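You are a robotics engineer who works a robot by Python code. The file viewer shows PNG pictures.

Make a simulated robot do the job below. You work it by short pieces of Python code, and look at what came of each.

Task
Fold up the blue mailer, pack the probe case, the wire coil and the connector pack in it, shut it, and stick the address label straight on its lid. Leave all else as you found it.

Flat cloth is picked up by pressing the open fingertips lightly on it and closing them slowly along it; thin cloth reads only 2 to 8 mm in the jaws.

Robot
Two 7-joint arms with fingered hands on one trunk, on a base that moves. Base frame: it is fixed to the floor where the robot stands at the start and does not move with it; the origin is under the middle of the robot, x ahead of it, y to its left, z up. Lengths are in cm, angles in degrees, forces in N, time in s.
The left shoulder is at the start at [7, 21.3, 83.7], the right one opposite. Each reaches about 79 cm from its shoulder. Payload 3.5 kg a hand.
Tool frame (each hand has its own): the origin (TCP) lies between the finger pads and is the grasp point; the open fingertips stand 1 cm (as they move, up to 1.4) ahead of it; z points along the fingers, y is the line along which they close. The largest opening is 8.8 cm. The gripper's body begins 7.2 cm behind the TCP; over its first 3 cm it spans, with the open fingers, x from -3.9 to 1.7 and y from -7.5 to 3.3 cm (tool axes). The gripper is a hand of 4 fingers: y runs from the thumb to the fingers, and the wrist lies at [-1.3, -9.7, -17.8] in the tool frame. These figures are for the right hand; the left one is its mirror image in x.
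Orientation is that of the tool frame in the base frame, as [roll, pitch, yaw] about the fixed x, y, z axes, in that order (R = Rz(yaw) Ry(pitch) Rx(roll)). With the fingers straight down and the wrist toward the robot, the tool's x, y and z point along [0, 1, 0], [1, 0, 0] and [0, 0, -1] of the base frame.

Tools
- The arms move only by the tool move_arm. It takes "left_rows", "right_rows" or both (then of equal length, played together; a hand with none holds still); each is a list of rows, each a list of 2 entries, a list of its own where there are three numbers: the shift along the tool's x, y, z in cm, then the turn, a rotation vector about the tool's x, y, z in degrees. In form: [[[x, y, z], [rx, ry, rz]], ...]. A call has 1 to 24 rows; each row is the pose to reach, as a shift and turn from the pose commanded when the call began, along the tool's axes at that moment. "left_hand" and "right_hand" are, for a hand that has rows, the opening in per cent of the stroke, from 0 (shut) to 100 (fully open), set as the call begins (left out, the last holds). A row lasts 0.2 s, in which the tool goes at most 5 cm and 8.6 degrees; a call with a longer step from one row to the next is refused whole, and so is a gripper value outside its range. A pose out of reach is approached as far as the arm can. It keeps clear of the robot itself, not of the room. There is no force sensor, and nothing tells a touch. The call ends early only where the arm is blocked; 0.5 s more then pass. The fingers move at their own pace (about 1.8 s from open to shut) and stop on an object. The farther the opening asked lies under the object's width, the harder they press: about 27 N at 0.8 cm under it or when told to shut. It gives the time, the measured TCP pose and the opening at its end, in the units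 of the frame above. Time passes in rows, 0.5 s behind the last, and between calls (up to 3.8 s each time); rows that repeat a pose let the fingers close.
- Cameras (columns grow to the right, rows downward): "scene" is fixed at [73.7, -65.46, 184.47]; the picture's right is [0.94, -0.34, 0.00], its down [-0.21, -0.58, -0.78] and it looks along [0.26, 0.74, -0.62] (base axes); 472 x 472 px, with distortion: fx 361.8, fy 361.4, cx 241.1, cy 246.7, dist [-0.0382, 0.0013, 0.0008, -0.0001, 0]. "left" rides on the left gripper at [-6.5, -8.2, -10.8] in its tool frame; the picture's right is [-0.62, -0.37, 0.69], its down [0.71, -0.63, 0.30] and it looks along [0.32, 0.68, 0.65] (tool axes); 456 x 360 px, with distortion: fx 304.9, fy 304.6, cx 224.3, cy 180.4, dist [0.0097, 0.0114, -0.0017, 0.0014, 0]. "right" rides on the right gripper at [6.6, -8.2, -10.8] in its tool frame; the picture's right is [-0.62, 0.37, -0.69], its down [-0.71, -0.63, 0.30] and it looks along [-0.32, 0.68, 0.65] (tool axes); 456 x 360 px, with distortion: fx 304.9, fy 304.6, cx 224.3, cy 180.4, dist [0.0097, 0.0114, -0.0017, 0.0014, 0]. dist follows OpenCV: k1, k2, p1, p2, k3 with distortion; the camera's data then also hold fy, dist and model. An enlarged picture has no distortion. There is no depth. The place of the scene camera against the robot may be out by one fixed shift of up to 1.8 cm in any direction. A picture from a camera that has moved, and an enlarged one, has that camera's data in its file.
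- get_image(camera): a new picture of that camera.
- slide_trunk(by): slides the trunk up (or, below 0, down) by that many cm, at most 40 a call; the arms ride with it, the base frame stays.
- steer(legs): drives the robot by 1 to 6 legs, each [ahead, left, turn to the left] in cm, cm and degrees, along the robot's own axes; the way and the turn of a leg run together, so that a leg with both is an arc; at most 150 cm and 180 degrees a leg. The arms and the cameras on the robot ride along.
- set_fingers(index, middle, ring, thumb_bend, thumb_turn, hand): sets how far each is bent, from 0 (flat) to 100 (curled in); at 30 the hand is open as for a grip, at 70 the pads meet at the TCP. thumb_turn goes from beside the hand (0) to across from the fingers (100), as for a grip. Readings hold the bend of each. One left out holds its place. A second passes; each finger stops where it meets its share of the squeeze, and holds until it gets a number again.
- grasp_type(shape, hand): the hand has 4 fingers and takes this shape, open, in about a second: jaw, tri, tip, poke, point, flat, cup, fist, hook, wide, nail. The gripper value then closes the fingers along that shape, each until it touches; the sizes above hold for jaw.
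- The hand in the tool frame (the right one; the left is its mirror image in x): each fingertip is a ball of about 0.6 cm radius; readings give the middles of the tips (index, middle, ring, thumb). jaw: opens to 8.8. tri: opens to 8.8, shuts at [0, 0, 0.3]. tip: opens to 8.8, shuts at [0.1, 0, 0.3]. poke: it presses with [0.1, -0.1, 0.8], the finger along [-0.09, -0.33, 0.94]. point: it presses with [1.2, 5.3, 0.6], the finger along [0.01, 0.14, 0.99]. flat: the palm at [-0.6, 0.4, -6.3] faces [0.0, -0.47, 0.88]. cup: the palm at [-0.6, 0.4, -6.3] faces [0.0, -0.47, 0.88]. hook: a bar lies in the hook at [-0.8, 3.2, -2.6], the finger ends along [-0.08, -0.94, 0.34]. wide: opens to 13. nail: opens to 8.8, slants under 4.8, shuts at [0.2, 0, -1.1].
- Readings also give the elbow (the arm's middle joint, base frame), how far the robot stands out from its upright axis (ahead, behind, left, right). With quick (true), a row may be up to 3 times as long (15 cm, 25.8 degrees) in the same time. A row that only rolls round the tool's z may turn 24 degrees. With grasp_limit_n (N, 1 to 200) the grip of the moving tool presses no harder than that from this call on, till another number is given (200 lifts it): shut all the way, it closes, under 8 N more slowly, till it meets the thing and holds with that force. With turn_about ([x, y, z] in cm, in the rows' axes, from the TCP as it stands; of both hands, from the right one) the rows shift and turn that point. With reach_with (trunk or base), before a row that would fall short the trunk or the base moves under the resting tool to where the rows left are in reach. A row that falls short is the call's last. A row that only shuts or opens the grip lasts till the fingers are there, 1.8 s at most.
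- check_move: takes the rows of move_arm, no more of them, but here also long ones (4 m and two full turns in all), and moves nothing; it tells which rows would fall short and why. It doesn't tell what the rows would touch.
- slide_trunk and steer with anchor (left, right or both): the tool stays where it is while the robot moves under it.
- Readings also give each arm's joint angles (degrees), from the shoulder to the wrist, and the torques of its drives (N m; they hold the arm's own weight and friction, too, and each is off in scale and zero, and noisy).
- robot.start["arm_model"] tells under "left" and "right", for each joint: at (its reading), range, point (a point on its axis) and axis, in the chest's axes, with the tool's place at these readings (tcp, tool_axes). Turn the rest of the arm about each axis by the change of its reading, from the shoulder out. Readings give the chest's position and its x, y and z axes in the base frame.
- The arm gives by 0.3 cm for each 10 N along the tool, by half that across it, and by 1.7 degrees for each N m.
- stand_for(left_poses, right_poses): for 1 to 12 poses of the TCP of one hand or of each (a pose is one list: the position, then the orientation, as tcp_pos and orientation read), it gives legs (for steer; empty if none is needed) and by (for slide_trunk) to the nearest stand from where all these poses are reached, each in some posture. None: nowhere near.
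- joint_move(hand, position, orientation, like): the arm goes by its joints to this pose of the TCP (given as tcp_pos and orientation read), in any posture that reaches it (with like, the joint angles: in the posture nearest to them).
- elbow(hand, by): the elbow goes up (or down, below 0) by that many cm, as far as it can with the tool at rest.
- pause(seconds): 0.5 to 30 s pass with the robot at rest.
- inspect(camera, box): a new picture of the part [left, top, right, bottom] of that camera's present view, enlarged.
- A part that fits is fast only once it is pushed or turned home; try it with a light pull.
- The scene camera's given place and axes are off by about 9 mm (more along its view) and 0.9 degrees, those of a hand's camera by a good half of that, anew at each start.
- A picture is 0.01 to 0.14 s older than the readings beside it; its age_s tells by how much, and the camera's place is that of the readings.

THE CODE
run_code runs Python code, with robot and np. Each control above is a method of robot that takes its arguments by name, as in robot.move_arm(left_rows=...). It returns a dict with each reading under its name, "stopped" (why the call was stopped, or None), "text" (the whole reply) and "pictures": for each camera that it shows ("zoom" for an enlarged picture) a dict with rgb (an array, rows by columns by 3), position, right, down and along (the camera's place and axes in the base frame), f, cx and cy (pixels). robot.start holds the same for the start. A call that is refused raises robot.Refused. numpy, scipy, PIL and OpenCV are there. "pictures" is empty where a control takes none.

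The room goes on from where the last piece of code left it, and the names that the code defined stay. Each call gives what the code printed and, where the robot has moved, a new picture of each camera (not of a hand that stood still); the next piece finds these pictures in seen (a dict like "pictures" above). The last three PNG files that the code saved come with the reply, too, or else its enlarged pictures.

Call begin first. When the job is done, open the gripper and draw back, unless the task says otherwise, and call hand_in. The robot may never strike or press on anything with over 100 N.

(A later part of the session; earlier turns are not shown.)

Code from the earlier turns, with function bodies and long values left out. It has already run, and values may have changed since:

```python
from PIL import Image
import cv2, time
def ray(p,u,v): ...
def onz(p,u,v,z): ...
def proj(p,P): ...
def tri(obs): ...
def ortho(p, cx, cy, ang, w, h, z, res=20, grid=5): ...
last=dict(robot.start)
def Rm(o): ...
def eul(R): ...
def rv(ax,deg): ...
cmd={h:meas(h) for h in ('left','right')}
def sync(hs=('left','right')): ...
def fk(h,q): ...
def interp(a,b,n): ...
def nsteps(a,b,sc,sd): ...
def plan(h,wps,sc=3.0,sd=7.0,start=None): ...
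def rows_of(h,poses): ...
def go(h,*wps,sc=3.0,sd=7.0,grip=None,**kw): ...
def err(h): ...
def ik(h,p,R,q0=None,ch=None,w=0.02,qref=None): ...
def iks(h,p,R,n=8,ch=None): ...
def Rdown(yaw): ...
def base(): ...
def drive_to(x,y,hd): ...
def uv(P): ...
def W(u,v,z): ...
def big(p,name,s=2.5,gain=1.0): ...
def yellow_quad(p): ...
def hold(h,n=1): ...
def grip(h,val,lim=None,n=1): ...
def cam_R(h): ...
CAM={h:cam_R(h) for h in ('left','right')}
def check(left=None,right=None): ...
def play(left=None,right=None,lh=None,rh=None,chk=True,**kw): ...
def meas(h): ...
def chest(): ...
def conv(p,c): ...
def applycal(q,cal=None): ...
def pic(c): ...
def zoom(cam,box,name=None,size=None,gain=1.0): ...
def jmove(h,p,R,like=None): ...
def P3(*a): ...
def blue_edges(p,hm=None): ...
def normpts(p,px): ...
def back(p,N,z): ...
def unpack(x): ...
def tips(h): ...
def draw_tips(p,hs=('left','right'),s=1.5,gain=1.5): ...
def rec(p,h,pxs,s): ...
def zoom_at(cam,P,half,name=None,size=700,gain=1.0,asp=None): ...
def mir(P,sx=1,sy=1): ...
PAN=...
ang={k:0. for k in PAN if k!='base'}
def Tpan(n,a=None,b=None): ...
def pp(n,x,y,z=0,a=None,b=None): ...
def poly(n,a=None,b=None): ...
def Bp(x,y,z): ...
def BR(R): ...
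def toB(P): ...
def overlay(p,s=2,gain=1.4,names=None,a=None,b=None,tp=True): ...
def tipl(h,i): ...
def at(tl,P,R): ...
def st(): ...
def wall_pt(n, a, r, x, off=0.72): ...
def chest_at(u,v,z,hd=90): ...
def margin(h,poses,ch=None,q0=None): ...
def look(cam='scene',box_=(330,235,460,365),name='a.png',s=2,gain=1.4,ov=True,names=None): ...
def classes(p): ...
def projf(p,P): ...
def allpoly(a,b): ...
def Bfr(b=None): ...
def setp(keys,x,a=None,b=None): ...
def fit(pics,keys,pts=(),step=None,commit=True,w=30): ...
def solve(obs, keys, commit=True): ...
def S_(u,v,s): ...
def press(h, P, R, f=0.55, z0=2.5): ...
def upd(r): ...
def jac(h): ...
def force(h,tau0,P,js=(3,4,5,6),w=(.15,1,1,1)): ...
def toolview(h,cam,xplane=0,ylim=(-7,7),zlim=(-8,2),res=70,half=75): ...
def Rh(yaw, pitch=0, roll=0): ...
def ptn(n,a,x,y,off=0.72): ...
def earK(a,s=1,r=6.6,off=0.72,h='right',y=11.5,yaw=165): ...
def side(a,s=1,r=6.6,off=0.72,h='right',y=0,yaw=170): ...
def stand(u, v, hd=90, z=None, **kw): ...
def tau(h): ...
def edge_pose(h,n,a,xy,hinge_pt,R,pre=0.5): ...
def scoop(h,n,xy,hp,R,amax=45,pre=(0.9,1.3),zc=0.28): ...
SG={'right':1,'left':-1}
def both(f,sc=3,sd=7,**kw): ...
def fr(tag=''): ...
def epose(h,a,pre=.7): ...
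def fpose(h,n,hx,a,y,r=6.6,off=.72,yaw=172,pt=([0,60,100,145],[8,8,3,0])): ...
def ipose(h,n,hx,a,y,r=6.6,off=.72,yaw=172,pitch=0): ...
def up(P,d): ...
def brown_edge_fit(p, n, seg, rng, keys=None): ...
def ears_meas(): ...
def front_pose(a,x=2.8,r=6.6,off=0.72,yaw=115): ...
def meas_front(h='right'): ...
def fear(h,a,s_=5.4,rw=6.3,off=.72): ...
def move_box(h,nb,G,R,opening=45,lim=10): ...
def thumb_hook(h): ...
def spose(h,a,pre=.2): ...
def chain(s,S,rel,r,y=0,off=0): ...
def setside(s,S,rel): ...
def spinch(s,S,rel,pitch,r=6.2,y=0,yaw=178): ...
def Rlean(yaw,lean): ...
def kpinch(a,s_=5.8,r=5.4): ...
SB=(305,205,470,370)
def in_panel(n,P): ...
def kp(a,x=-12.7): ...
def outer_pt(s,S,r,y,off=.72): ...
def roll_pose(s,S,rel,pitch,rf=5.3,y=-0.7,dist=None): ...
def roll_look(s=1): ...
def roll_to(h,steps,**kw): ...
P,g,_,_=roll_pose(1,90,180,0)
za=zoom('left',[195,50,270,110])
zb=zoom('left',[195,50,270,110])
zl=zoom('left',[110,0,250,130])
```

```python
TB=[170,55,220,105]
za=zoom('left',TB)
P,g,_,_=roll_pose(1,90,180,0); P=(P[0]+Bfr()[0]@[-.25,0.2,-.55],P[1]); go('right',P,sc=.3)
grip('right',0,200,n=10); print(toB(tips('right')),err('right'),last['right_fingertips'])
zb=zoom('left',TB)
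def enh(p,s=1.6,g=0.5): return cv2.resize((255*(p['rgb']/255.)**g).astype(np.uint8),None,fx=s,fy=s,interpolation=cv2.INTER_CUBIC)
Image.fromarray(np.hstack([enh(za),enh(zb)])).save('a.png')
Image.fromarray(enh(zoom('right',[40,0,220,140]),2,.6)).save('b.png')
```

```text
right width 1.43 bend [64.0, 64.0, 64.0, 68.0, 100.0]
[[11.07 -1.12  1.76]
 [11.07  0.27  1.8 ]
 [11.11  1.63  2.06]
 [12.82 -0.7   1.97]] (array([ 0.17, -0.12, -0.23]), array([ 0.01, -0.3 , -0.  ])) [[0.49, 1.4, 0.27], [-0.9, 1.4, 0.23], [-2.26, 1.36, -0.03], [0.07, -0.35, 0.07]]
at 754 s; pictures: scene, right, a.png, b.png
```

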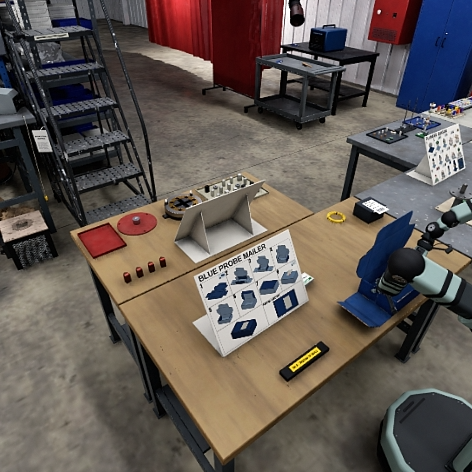

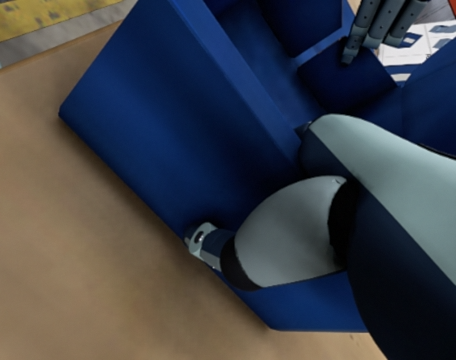

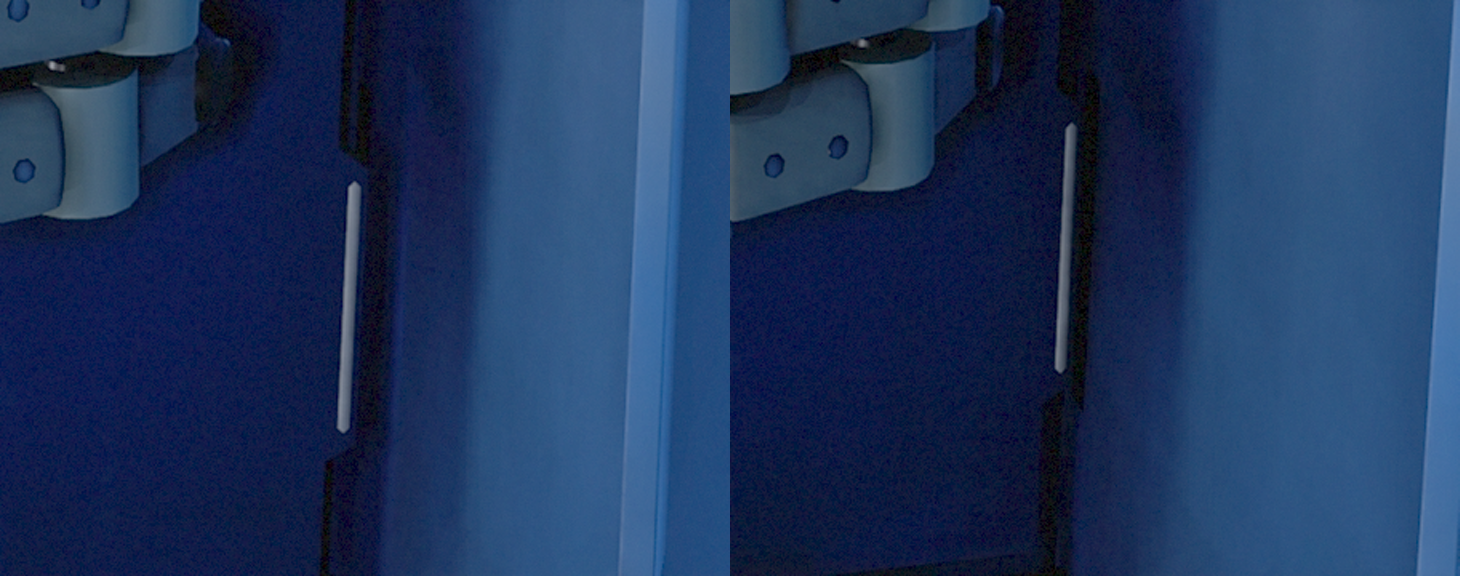

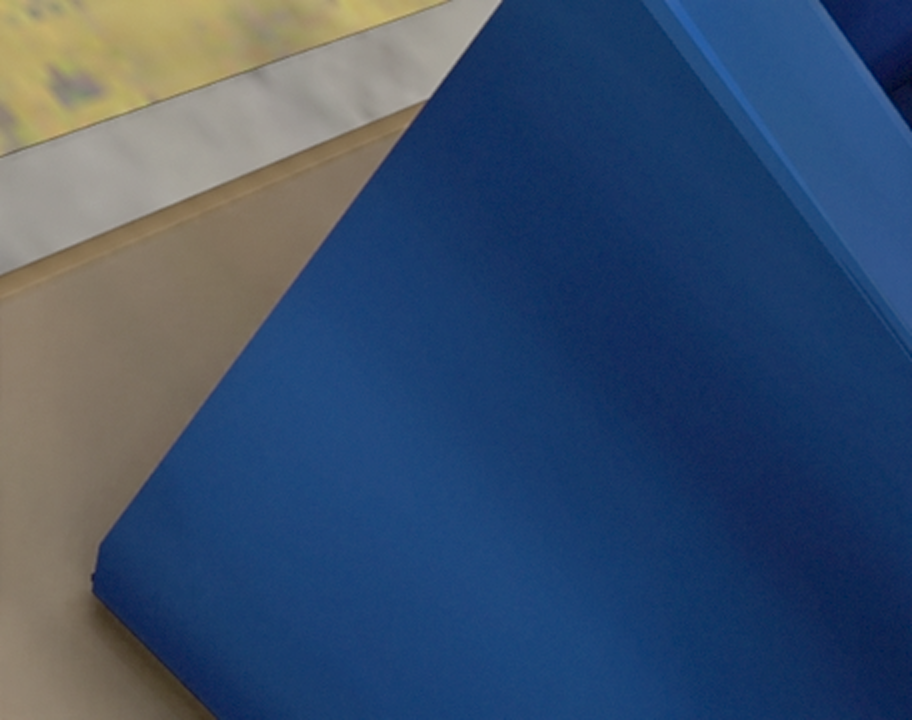

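```python
grip('right',0,5,n=4); T0={h:tau(h) for h in SG}; P=cmd['right']
for dz in (-.2,-.4,-.6,-.8,-1.0,-1.2):
    go('right',up(P,dz),sc=.2); F=force('right',T0['right'],meas('right')[0]+[0,0,5])[0]; print(dz,F,err('right')[0],last['right_gripper_width'],toB(tips('right'))[:,2])
    if err('right')[0][2]>0.55 or F[2]>22: break
zb=zoom('left',TB); Image.fromarray(np.hstack([enh(zb),enh(zoom('left',[100,0,230,130]))])).save('a.png')
```

```text
right width 1.3 bend [62.0, 61.0, 62.0, 69.0, 100.0]
-0.2 [-0.92 -1.08  0.58] [ 0.01 -0.12  0.05] 1.21 [1.77 1.85 2.07 1.87]
-0.4 [ 0.1  -0.56  3.04] [ 0.02 -0.04  0.05] 1.26 [1.57 1.65 1.87 1.78]
-0.6 [-0.19 -0.56  2.4 ] [0.   0.11 0.14] 1.26 [1.46 1.54 1.76 1.67]
-0.8 [-1.13 -0.28  4.91] [0.01 0.04 0.13] 1.26 [1.25 1.32 1.56 1.46]
-1.0 [-1.21  1.65  4.49] [-0.11  0.16  0.18] 1.23 [1.09 1.17 1.41 1.31]
-1.2 [ 0.55 -0.54  8.54] [-0.13  0.19  0.33] 1.3 [1.04 1.18 1.36 1.26]
at 758 s; pictures: scene, right, a.png
```

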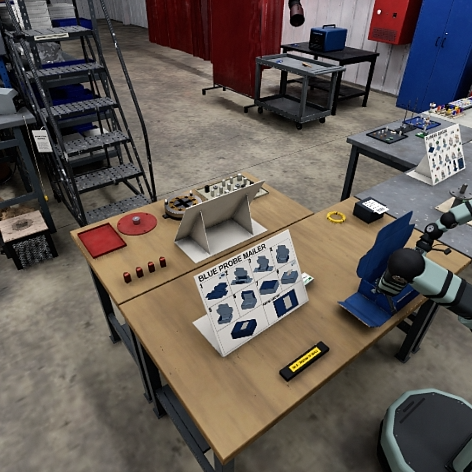

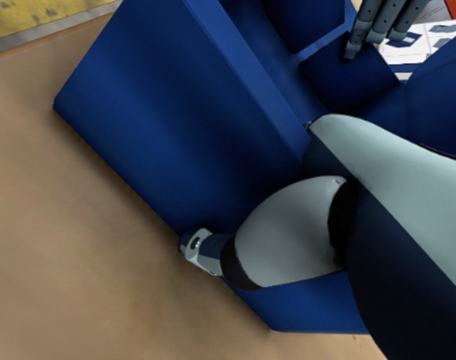

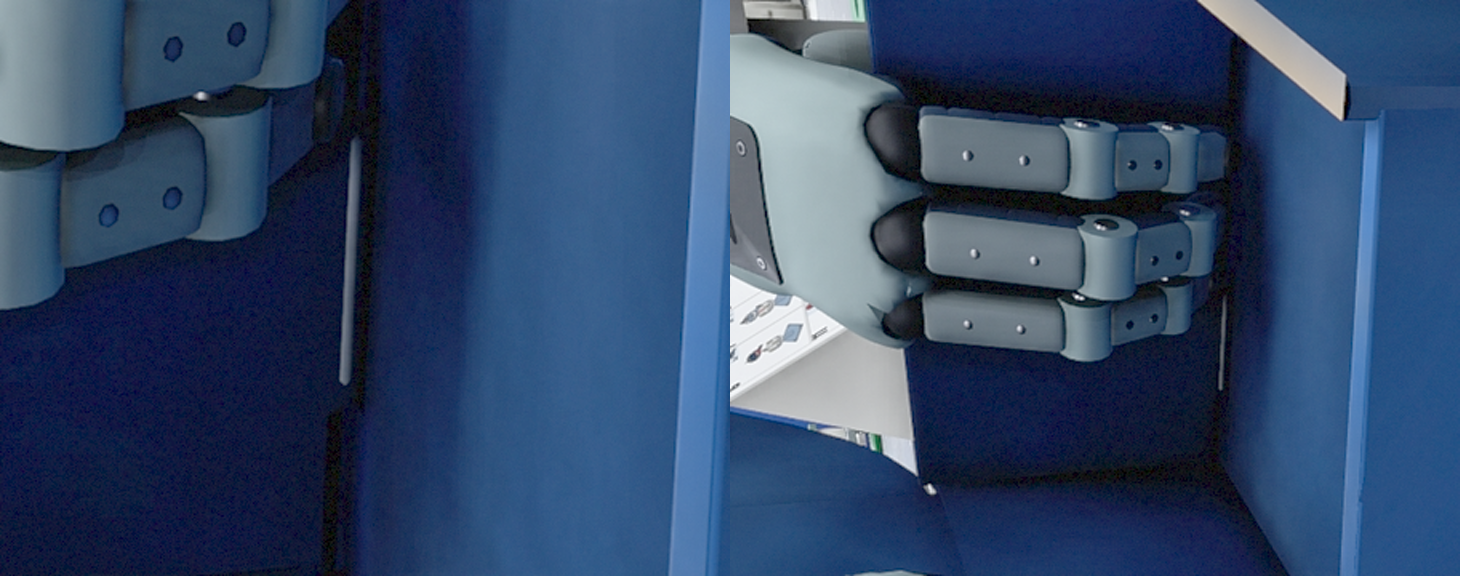

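```python
for dz in (-1.4,-1.6):
    go('right',up(P,dz),sc=.2); F=force('right',T0['right'],meas('right')[0]+[0,0,5])[0]; print(dz,F,err('right')[0],last['right_gripper_width'],toB(tips('right'))[:,[0,2]].tolist())
zb=zoom('left',TB); grip('right',0,200,n=5); zc=zoom('left',TB); Image.fromarray(np.hstack([enh(zb,1.4),enh(zc,1.4)])).save('a.png')
```

```text
-1.4 [-2.77 -1.89  8.87] [-0.08  0.27  0.53] 1.14 [[10.71190817269088, 1.040532432062264], [10.66181826818084, 1.1797388950788843], [10.741616635837559, 1.365258985917066], [12.811581387502265, 1.2611450463767682]]
-1.6 [-3.86 -5.1  12.81] [0.01 0.44 0.73] 1.13 [[10.815397751103793, 1.03401125258209], [10.765098559956618, 1.1841458656753332], [10.844599756612485, 1.3785814793027527], [12.914694729706431, 1.2622428322133743]]
right width 0.98 bend [67.0, 66.0, 65.0, 71.0, 100.0]
at 760 s; pictures: scene, right, a.png
```

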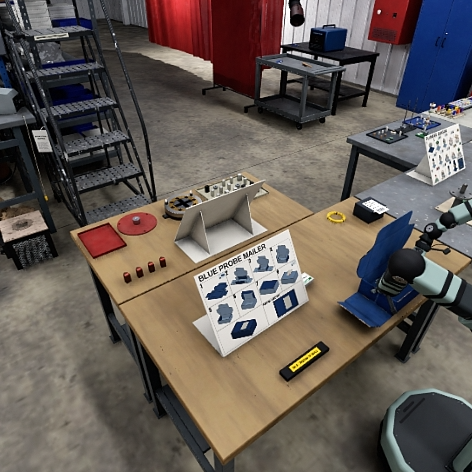

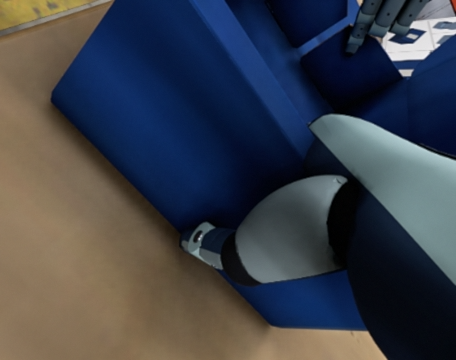

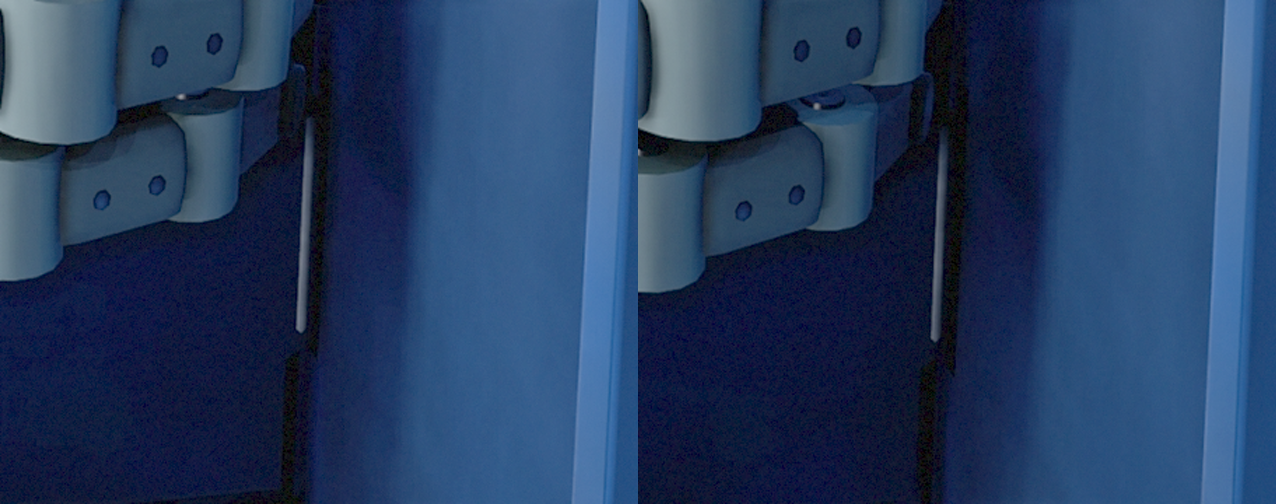

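```python
go('right',up(P,-1.35),sc=.2)
grip('right',30,200,n=6); za=zoom('left',TB); print(toB(tips('right'))[:,0])
go('right',up(P,-.3),sc=.3); zb=zoom('left',TB)
Image.fromarray(np.hstack([enh(za,1.4),enh(zb,1.4)])).save('a.png')
```

```text
right width 2.74 bend [57.0, 58.0, 58.0, 58.0, 100.0]
[10.3  10.2  10.16 14.12]
at 764 s; pictures: scene, right, a.png
```

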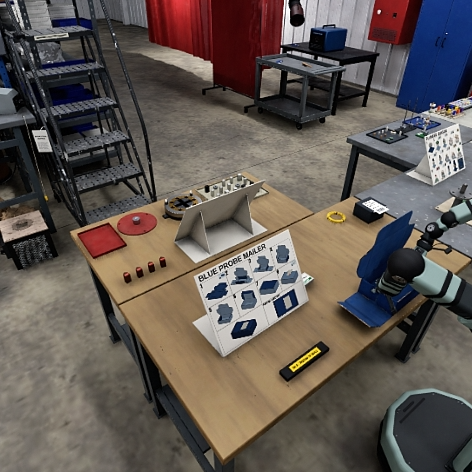

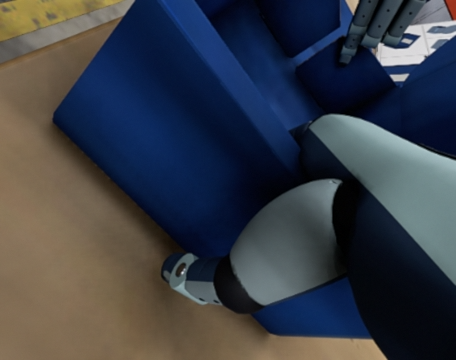

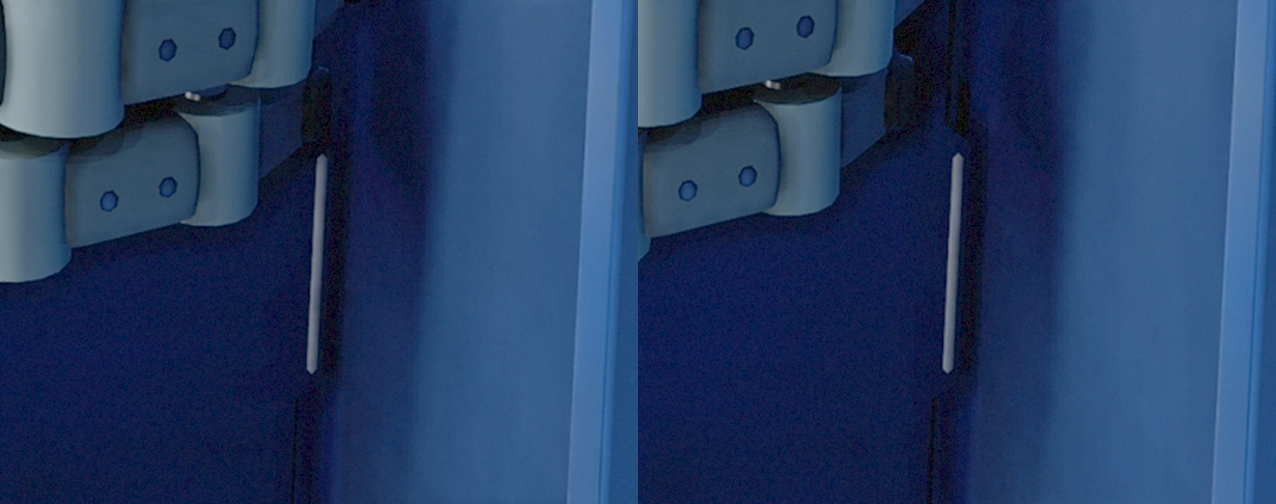

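```python
def wall_pinch(s,z,pitch=0,x=12.2,y=-0.7): return at([0,0,.27],Bp(s*x,y,z),Rh(90+90*s,pitch))
go('right',wall_pinch(1,3.4,4),sc=.6); grip('right',0,200,n=8); print(toB(tips('right'))[:,[0,2]].tolist()); T0={h:tau(h) for h in SG}
ims=[enh(zoom('left',TB),1)]
for z,pt in ((3.0,1),(2.6,-2),(2.2,-5),(1.8,-8)):
    go('right',wall_pinch(1,z,pt),sc=.2,sd=2); F=force('right',T0['right'],meas('right')[0])[0]
    print(z,F,err('right')[0],last['right_gripper_width'],np.round(toB(tips('right'))[[1,3]][:,[0,2]],2).tolist()); ims.append(enh(zoom('left',TB),1))
    if F[2]>40: break
Image.fromarray(np.hstack([i[:,100:380] for i in ims])).save('a.png')
```

```text
right width 1.18 bend [64.0, 63.0, 63.0, 71.0, 100.0]
[[11.010884612886779, 3.3184187080647547], [11.053738600588854, 3.342553932173317], [11.018884200701226, 3.55240631193017], [12.586532528542966, 3.3778934296971244]]
3.0 [-1.04 -1.13  2.01] [ 0.27 -0.16  0.02] 1.14 [[11.11, 3.06], [12.64, 3.17]]
2.6 [-1.08 -4.33 10.21] [ 0.15 -0.09  0.46] 1.13 [[11.0, 3.14], [12.62, 3.22]]
2.2 [-2.43 -7.65 13.86] [-0.02 -0.04  0.76] 1.18 [[10.88, 3.08], [12.46, 3.05]]
1.8 [-2.14 -8.24 15.9 ] [0.09 0.19 0.89] 1.21 [[11.09, 2.7], [12.59, 2.88]]
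at 772 s; pictures: scene, right, a.png
```

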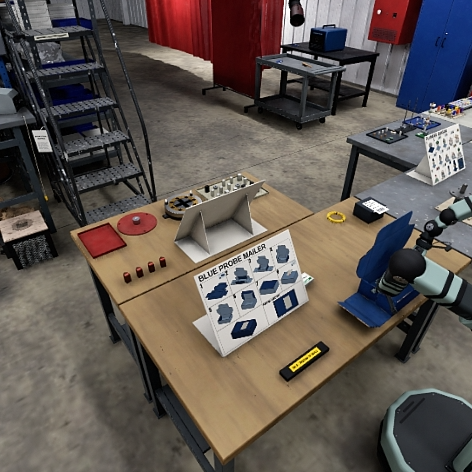

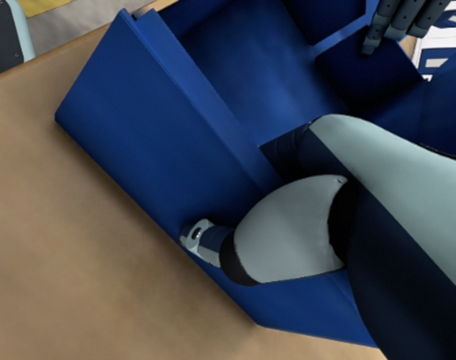

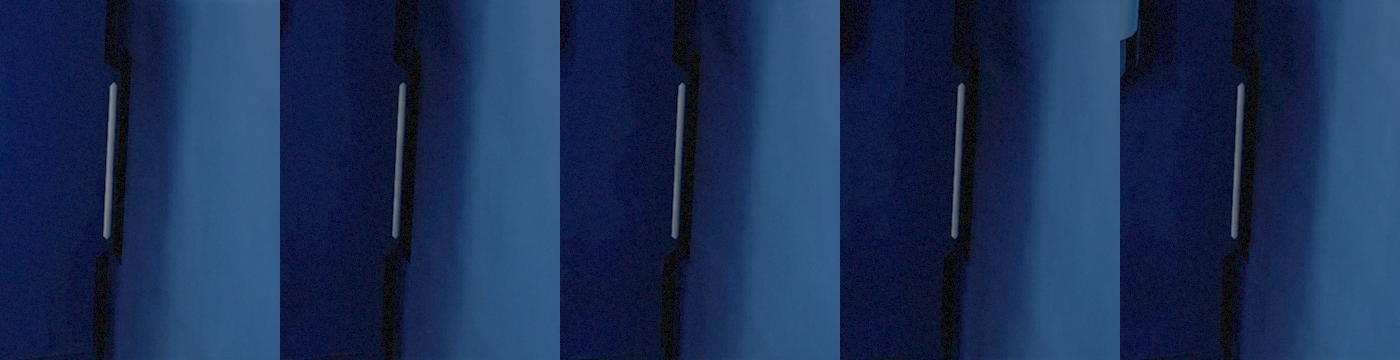

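```python
go('right',wall_pinch(1,2.5,0),sc=.2,sd=2); print(err('right'))
grip('left',40,200,n=5)
go('left',(cmd['left'][0]-4*cmd['left'][1][:,2],None),(Bp(-16,-2,17),Rh(5)),sc=2)
upd(robot.grasp_type(shape='fist',hand='left'))
def cam_pose(h,C,T,px=(330,100),rollhint=None):
    # hand pose that puts the camera at C with target T at pixel px; the spare turn is chosen nearest to rollhint
    t,Rc=CAM[h]; d=Rc@np.array([(px[0]-224.3)/304.9,(px[1]-180.4)/304.6,1]); d/=np.linalg.norm(d)
    w=np.array(T)-np.array(C); w/=np.linalg.norm(w); R0=rollhint if rollhint is not None else cmd[h][1]
    a=R0@d; ax=np.cross(a,w); R=rv(ax,np.degrees(np.arctan2(np.linalg.norm(ax),a@w)))@R0
    return np.array(C)-R@t,R
go('left',(Bp(-26,-3,20),Rh(10)))
ps=zoom('scene',(365,255,445,335)); Image.fromarray(enh(ps,2,.6)).save('a.png'); st()
```

```text
(array([0.12, 0.17, 0.15]), array([-0. ,  0.1,  0.3]))
left width 3.61 bend [53.0, 93.0, 95.0, 54.0, 100.0]
left err [ 0.04  0.06 -0.16] [-0.73  0.05 -0.51] bend [100.0, 100.0, 100.0, 86.0, 85.0] q [172.  42.  -3. 116.   5. -48. -94.]
right err [-0.12  0.05  0.2 ] [0.1 0.  0.2] bend [65.0, 65.0, 65.0, 71.0, 100.0] q [ 121.   36.   34.  107.   11.  -26. -106.]
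at 783 s; pictures: scene, right, left, a.png
```

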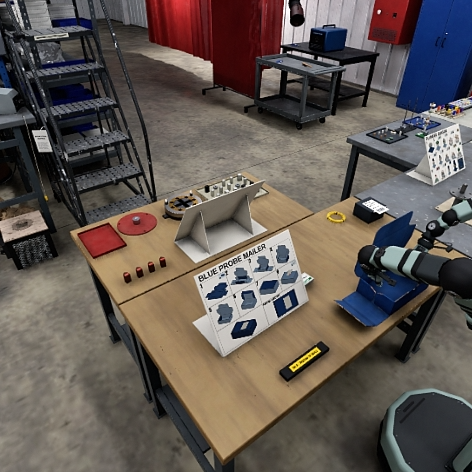

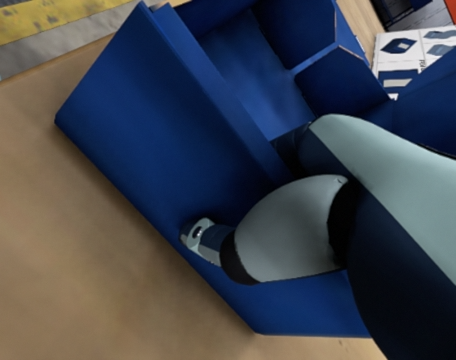

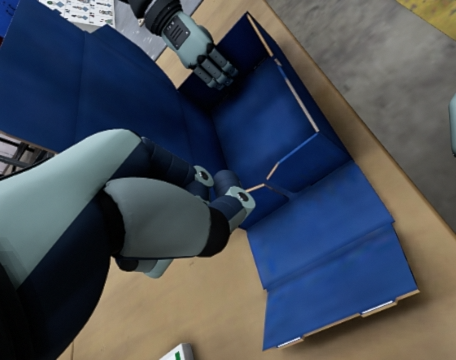

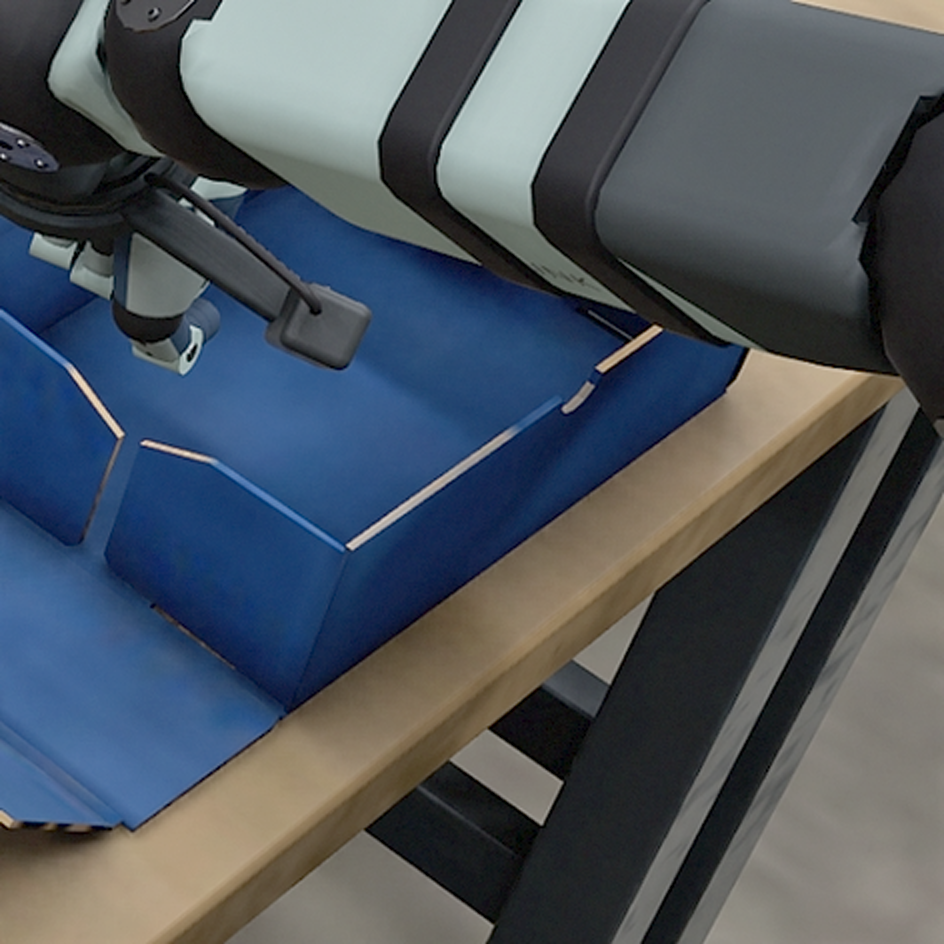

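```python
go('left',(Bp(-6,-1,11.5),Rh(10,-5)))
pl=pic('left')
za=zoom_at('left',Bp(12.2,-4.5,0.3),38); zb=zoom_at('left',Bp(12.4,-7.5,8),38)
Image.fromarray(np.hstack([enh(za,1.7,.45),enh(zb,1.7,.55)])).save('a.png'); print(toB(pl['position']))
```

```text
[-12.39  -9.37  23.66]
at 785 s; pictures: scene, left, a.png
```

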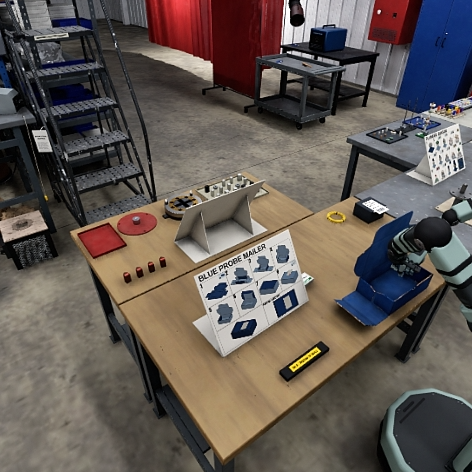

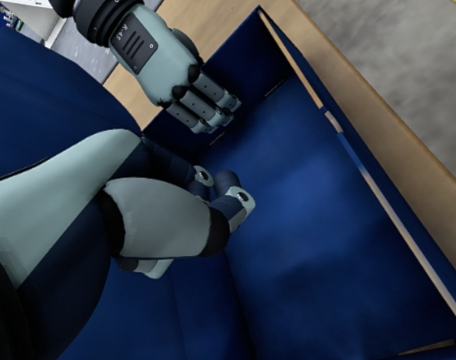

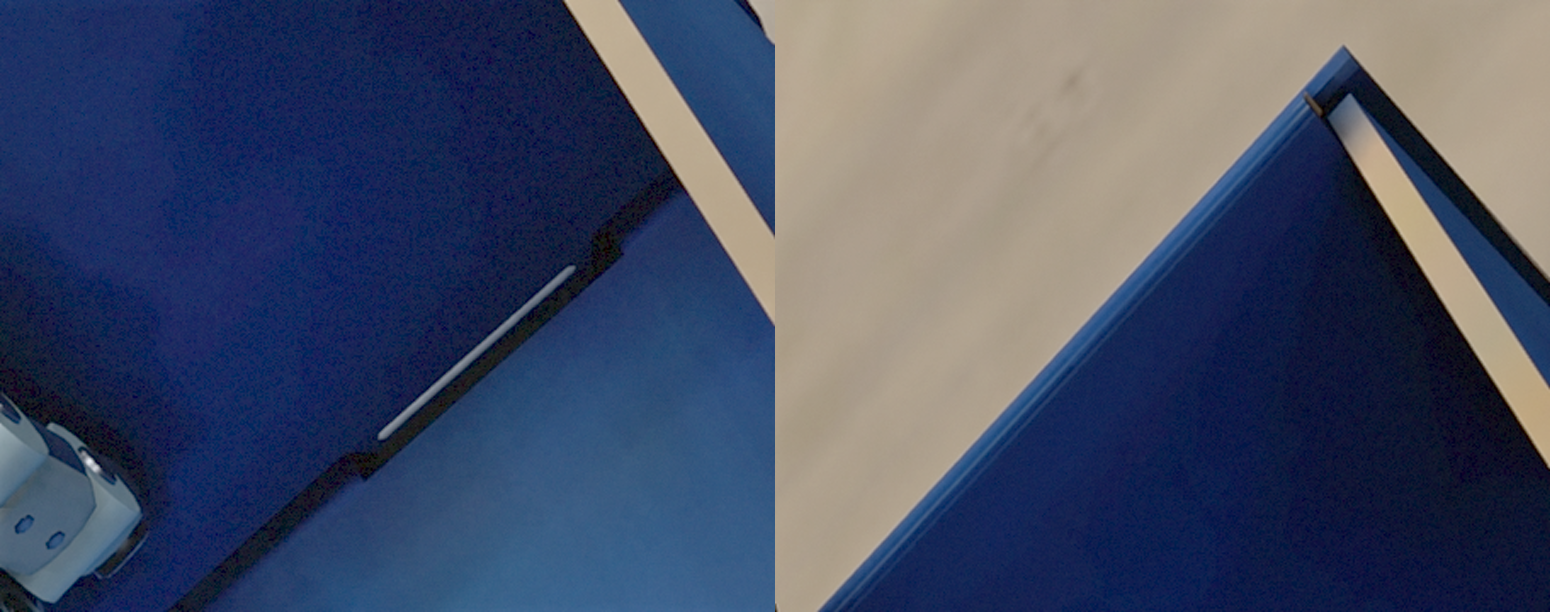

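```python
grip('right',16,200,n=3); go('right',wall_pinch(1,2.6,0,x=12.3,y=1.0),sc=.6); grip('right',0,8,n=6); print(toB(tips('right'))[:,[0,2]].tolist())
upd(robot.grasp_type(shape='poke',hand='left')); print(last['left_fingertips'],last['left_gripper_width'])
PK=tipl('left',0); Rp=Rh(-15,19)
go('left',at(PK,Bp(4,-5.5,13),Rp),at(PK,Bp(12.2,-5.8,10.6),Rp),sc=2)
pl=pic('left'); ang['K']=86; setside(1,90,180); ang['sR']=62; ang['IR']=118
za=zoom_at('left',Bp(12.4,-6,8.8),45); Image.fromarray(np.hstack([overlay(pl,1.6,1.8),overlay(za,1.6,1.8,names=['SR','sR','IR','F'])])).save('a.png')
```

```text
right width 1.5 bend [63.0, 63.0, 63.0, 66.0, 100.0]
right width 1.37 bend [63.0, 63.0, 63.0, 74.0, 100.0]
[[10.786231180605224, 2.671623669454604], [10.806213428080099, 2.6039975293173683], [10.686651153834275, 2.7966498493420318], [12.586386970613619, 2.748918171578694]]
[[-0.07, 0.3, 0.3], [0.72, -0.24, -3.64], [2.06, -0.63, -4.33], [-1.09, 0.09, -3.1]] 0.0
at 795 s; pictures: scene, right, left, a.png
```

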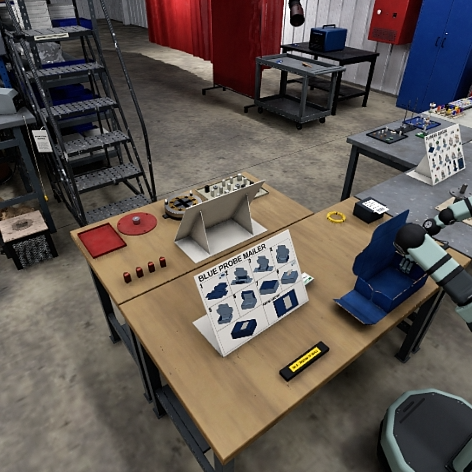

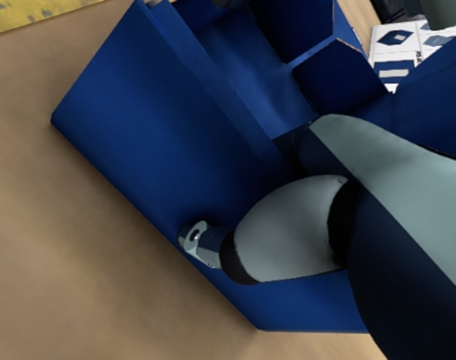

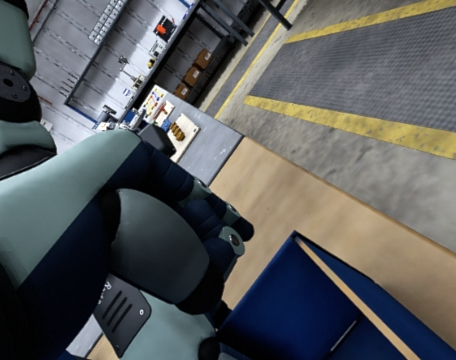

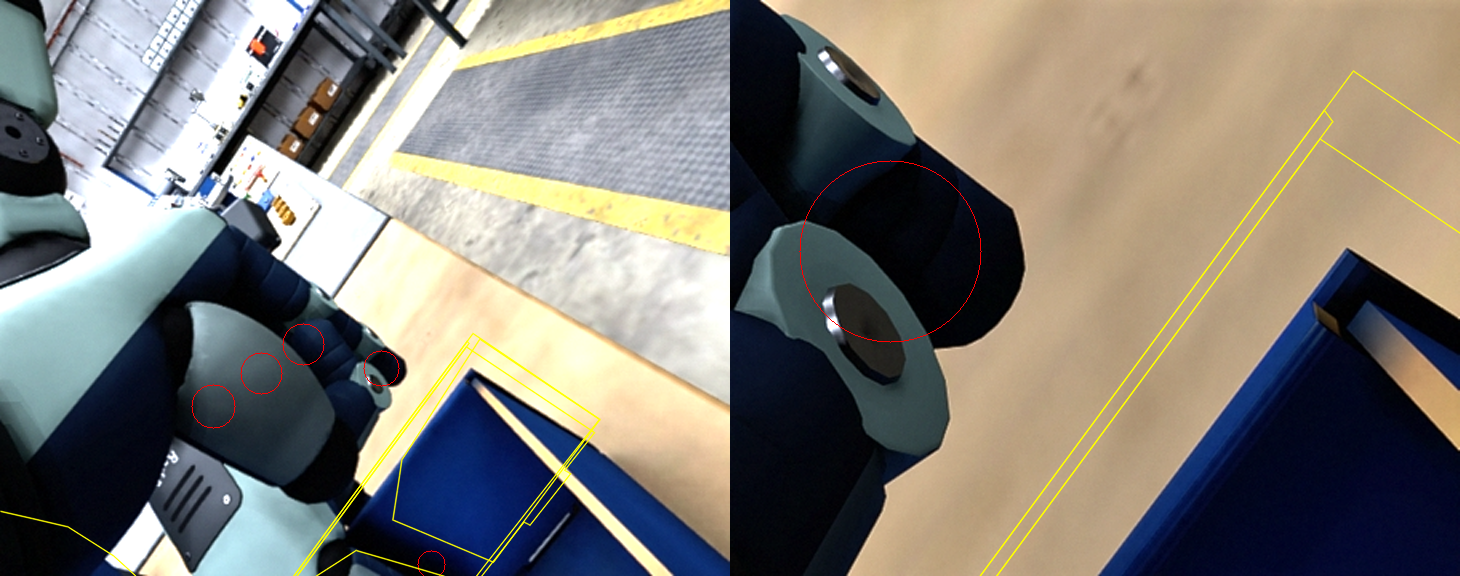

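```python
import inspect as _ins
ps=zoom('scene',SB,'a.png',1000,1.3)
cv2.imwrite('b.png',cv2.cvtColor(overlay(ps,1000/ps['rgb'].shape[1],1.3),cv2.COLOR_RGB2BGR))
pl=pic('left'); pr=pic('right')
im=np.hstack([overlay(pl,2,1.5),overlay(pr,2,1.5)])
cv2.imwrite('c.png',cv2.cvtColor(im,cv2.COLOR_RGB2BGR))
print(ps['rgb'].shape); st(); print(PAN)
```

```text
(472, 472, 3)
left err [ 0.1   0.3  -0.06] [0.  0.  0.2] bend [71.0, 93.0, 95.0, 100.0, 100.0] q [119.   9.  43. 102. -15. -20. -82.]
right err [-0.03  0.02 -0.01] [ 0.1  0.1 -0.1] bend [63.0, 63.0, 63.0, 72.0, 100.0] q [ 119.   34.   34.  103.   11.  -28. -106.]
{'base': (None, None, None, [(-12.85, -8.25), (12.85, -8.25), (12.85, 8.25), (-12.85, 8.25)]), 'F': ('base', (0, -8.25), (-1, 0), [(-12.6, -8.25), (12.6, -8.25), (12.6, -16.1), (-12.6, -16.1)]), 'K': ('base', (0, 8.25), (1, 0), [(-12.6, 8.25), (12.6, 8.25), (12.6, 16.1), (-12.6, 16.1)]), 'lid': ('K', (0, 16.1), (1, 0), [(-11.8, 16.1), (11.8, 16.1), (11.8, 32.1), (-11.8, 32.1)]), 'T': ('lid', (0, 32.1), (1, 0), [(-11.4, 32.1), (11.4, 32.1), (11.4, 37.7), (10.9, 39), (9.5, 39.5), (-9.5, 39.5), (-10.9, 39), (-11.4, 37.7)]), 'eFR': ('F', (12.6, 0), (0, -1), [(12.6, -8.55), (20.2, -8.55), (20.2, -14.3), (17.9, -15.6), (12.6, -15.9)]), 'eKR': ('K', (12.6, 0), (0, -1), [(12.6, 8.55), (20.2, 8.55), (20.2, 14.3), (17.9, 15.6), (12.6, 15.9)]), 'dR': ('lid', (11.8, 0), (0, -1), [(11.8, 16.2), (12.6, 16.2), (14, 16.8), (16, 18.6), (17.7, 21), (18.7, 23.2), (18.7, 29.1), (11.8, 31.5)]), 'SR': ('base', (12.85, 0), (0, -1), [(12.85, -8.25), (20.7, -8.25), (20.7, 8.25), (12.85, 8.25)]), 'sR': ('SR', (20.7, 0), (0, -1), [(20.7, -7.9), (21.3, -7.9), (21.3, 7.9), (20.7, 7.9)]), 'IR': ('sR', (21.3, 0), (0, -1), [(21.3, -7.75), (29, -7.7), (29, -5.7), (29.4, -5.7), (29.4, -2.9), (29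, -2.9), (29, 2.9), (29.4, 2.9), (29.4, 5.7), (29, 5.7), (29, 7.7), (21.3, 7.75)]), 'eFL': ('F', (-12.6, 0), (0, 1), [(-12.6, -8.55), (-20.2, -8.55), (-20.2, -14.3), (-17.9, -15.6), (-12.6, -15.9)]), 'eKL': ('K', (-12.6, 0), (0, 1), [(-12.6, 8.55), (-20.2, 8.55), (-20.2, 14.3), (-17.9, 15.6), (-12.6, 15.9)]), 'dL': ('lid', (-11.8, 0), (0, 1), [(-11.8, 16.2), (-12.6, 16.2), (-14, 16.8), (-16, 18.6), (-17.7, 21), (-18.7, 23.2), (-18.7, 29.1), (-11.8, 31.5)]), 'SL': ('base', (-12.85, 0), (0, 1), [(-12.85, -8.25), (-20.7, -8.25), (-20.7, 8.25), (-12.85, 8.25)]), 'sL': ('SL', (-20.7, 0), (0, 1), [(-20.7, -7.9), (-21.3, -7.9), (-21.3, 7.9), (-20.7, 7.9)]), 'IL': ('sL', (-21.3, 0), (0, 1), [(-21.3, -7.75), (-29, -7.7), (-29, -5.7), (-29.4, -5.7), (-29.4, -2.9), (-29, -2.9), (-29, 2.9), (-29.4, 2.9), (-29.4, 5.7), (-29, 5.7), (-29, 7.7), (-21.3, 7.75)])}
at 795 s; pictures: a.png, b.png, c.png
```

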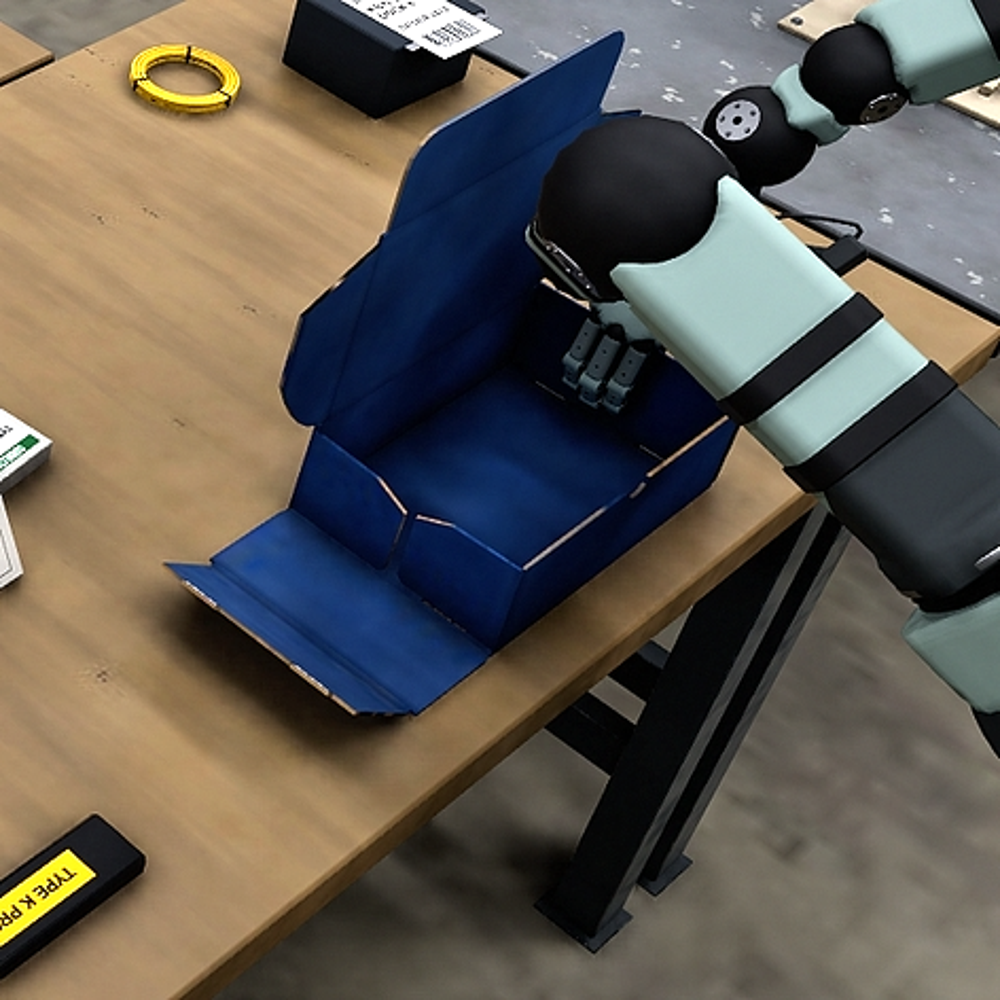

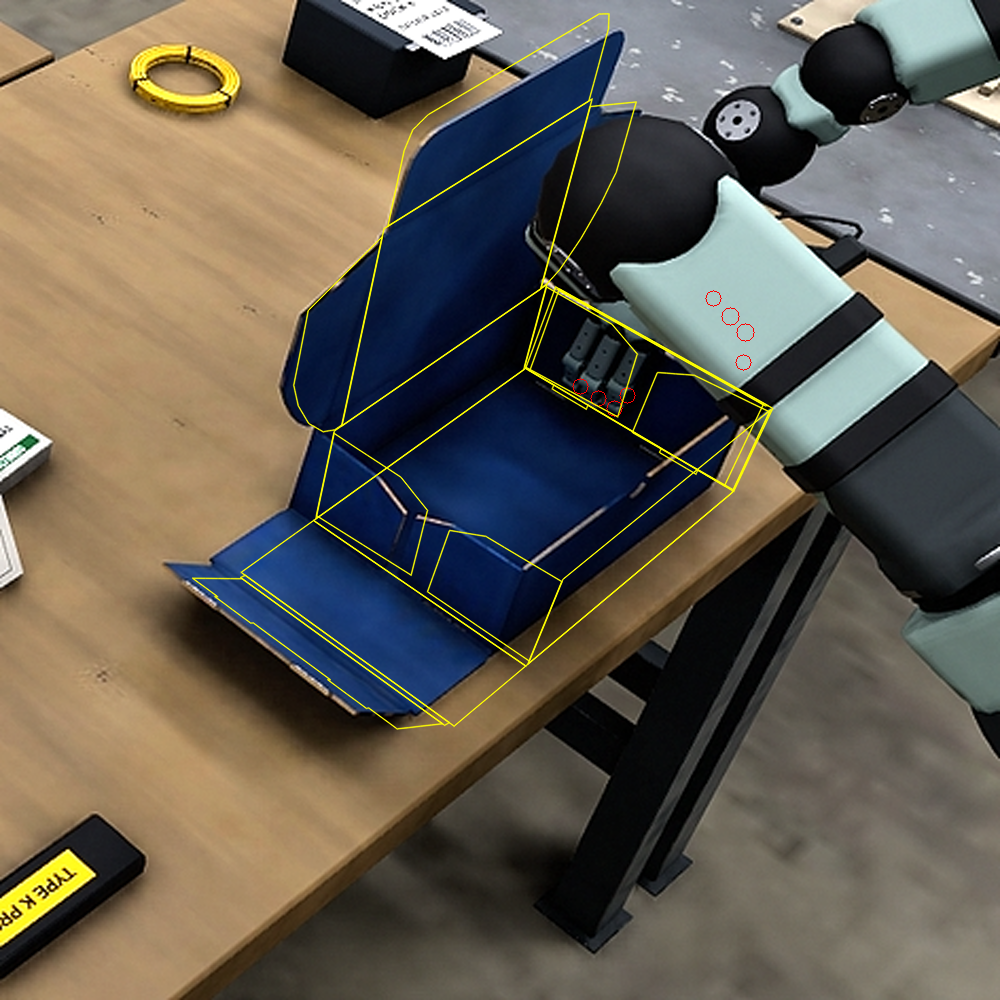

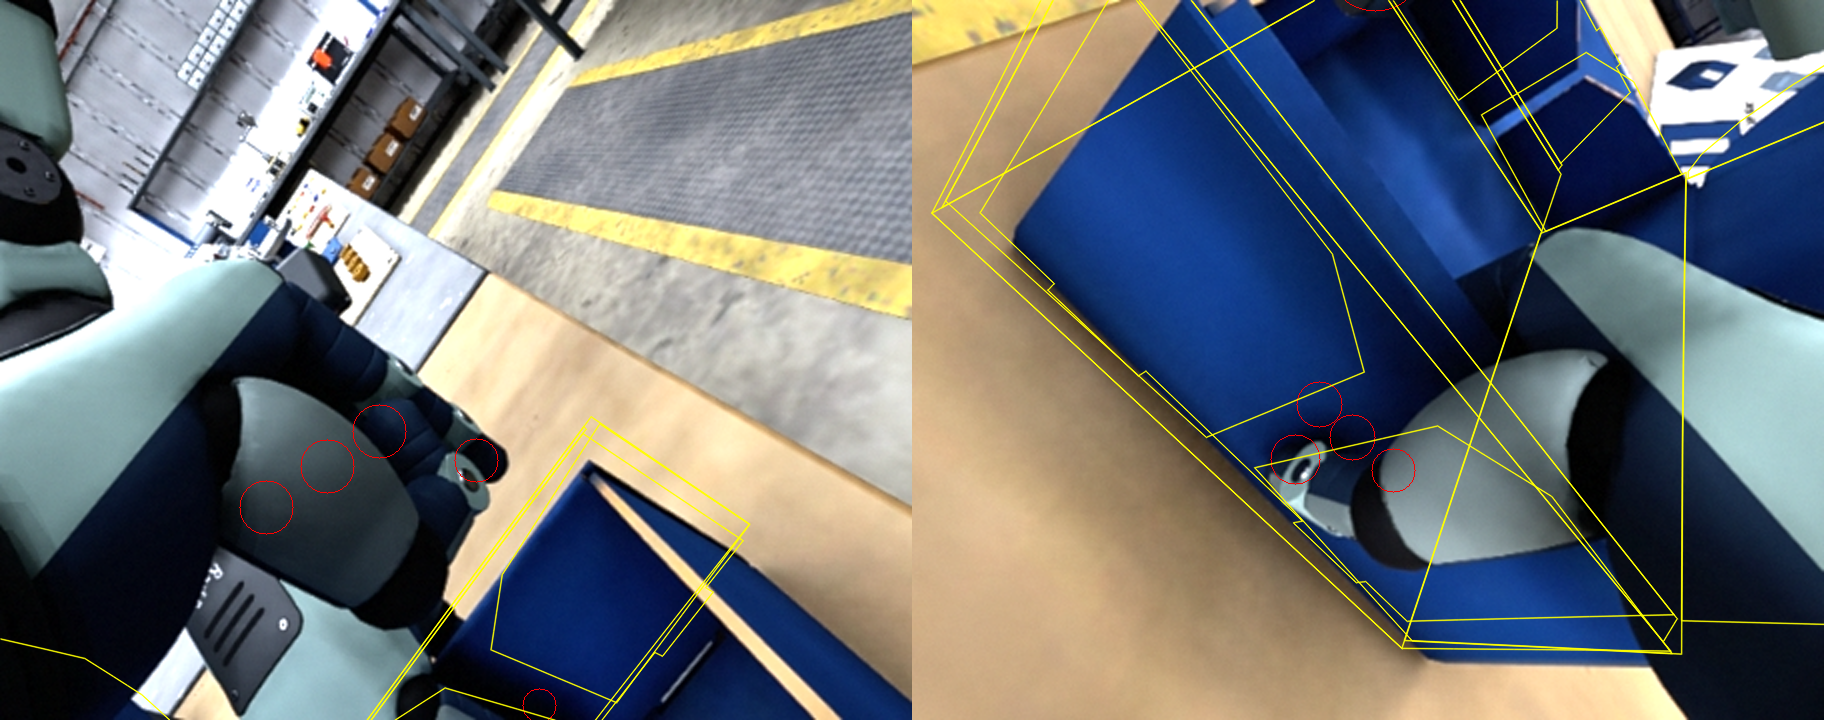

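```python
s=1000/472
obs=[(ps,'F',(-12.6,-16.1),S_(524,568,s)),(ps,'base',(-12.85,8.25),S_(289,507,s)),(ps,'base',(-12.85,-8.25),S_(494,652,s)),
(ps,'K',(-12.6,16.1),S_(315,430,s)),(ps,'base',(12.85,-8.25),S_(713,487,s)),
(pr,'base',(12.85,-8.25),S_(1016-912,237,2)),(pr,'base',(12.85,8.25),S_(1425-912,660,2)),
(pl,'base',(12.85,-8.25),S_(748,565,2)),(pl,'F',(12.6,-16.1),S_(595,478,2))]
solve(obs,['x','y','th','F','K'])
cv2.imwrite('b.png',cv2.cvtColor(overlay(ps,1000/ps['rgb'].shape[1],1.3),cv2.COLOR_RGB2BGR))
im=np.hstack([overlay(pl,2,1.5),overlay(pr,2,1.5)])
cv2.imwrite('c.png',cv2.cvtColor(im,cv2.COLOR_RGB2BGR))
print(toB(tips('right')),toB(tips('left')))
```

```text
{'x': 93.1, 'y': 13.7, 'th': 0.7, 'F': 90.4, 'K': 93.9} res [-0.  -0.6 -1.9 -0.4 -2.5  0.8  1.5 -2.  -1.5  0.2 -1.1 -1.5  1.8 -2.4  0.3  1.8 -4.8 -3.9]
[[11.56 -0.68  2.54]
 [11.54  0.58  2.62]
 [11.41  2.08  2.82]
 [13.4  -0.51  2.73]] [[13.1  -6.76 10.49]
 [11.51 -5.38 14.38]
 [11.36 -3.97 15.03]
 [11.48 -6.68 13.89]]
at 795 s; pictures: b.png, c.png
```

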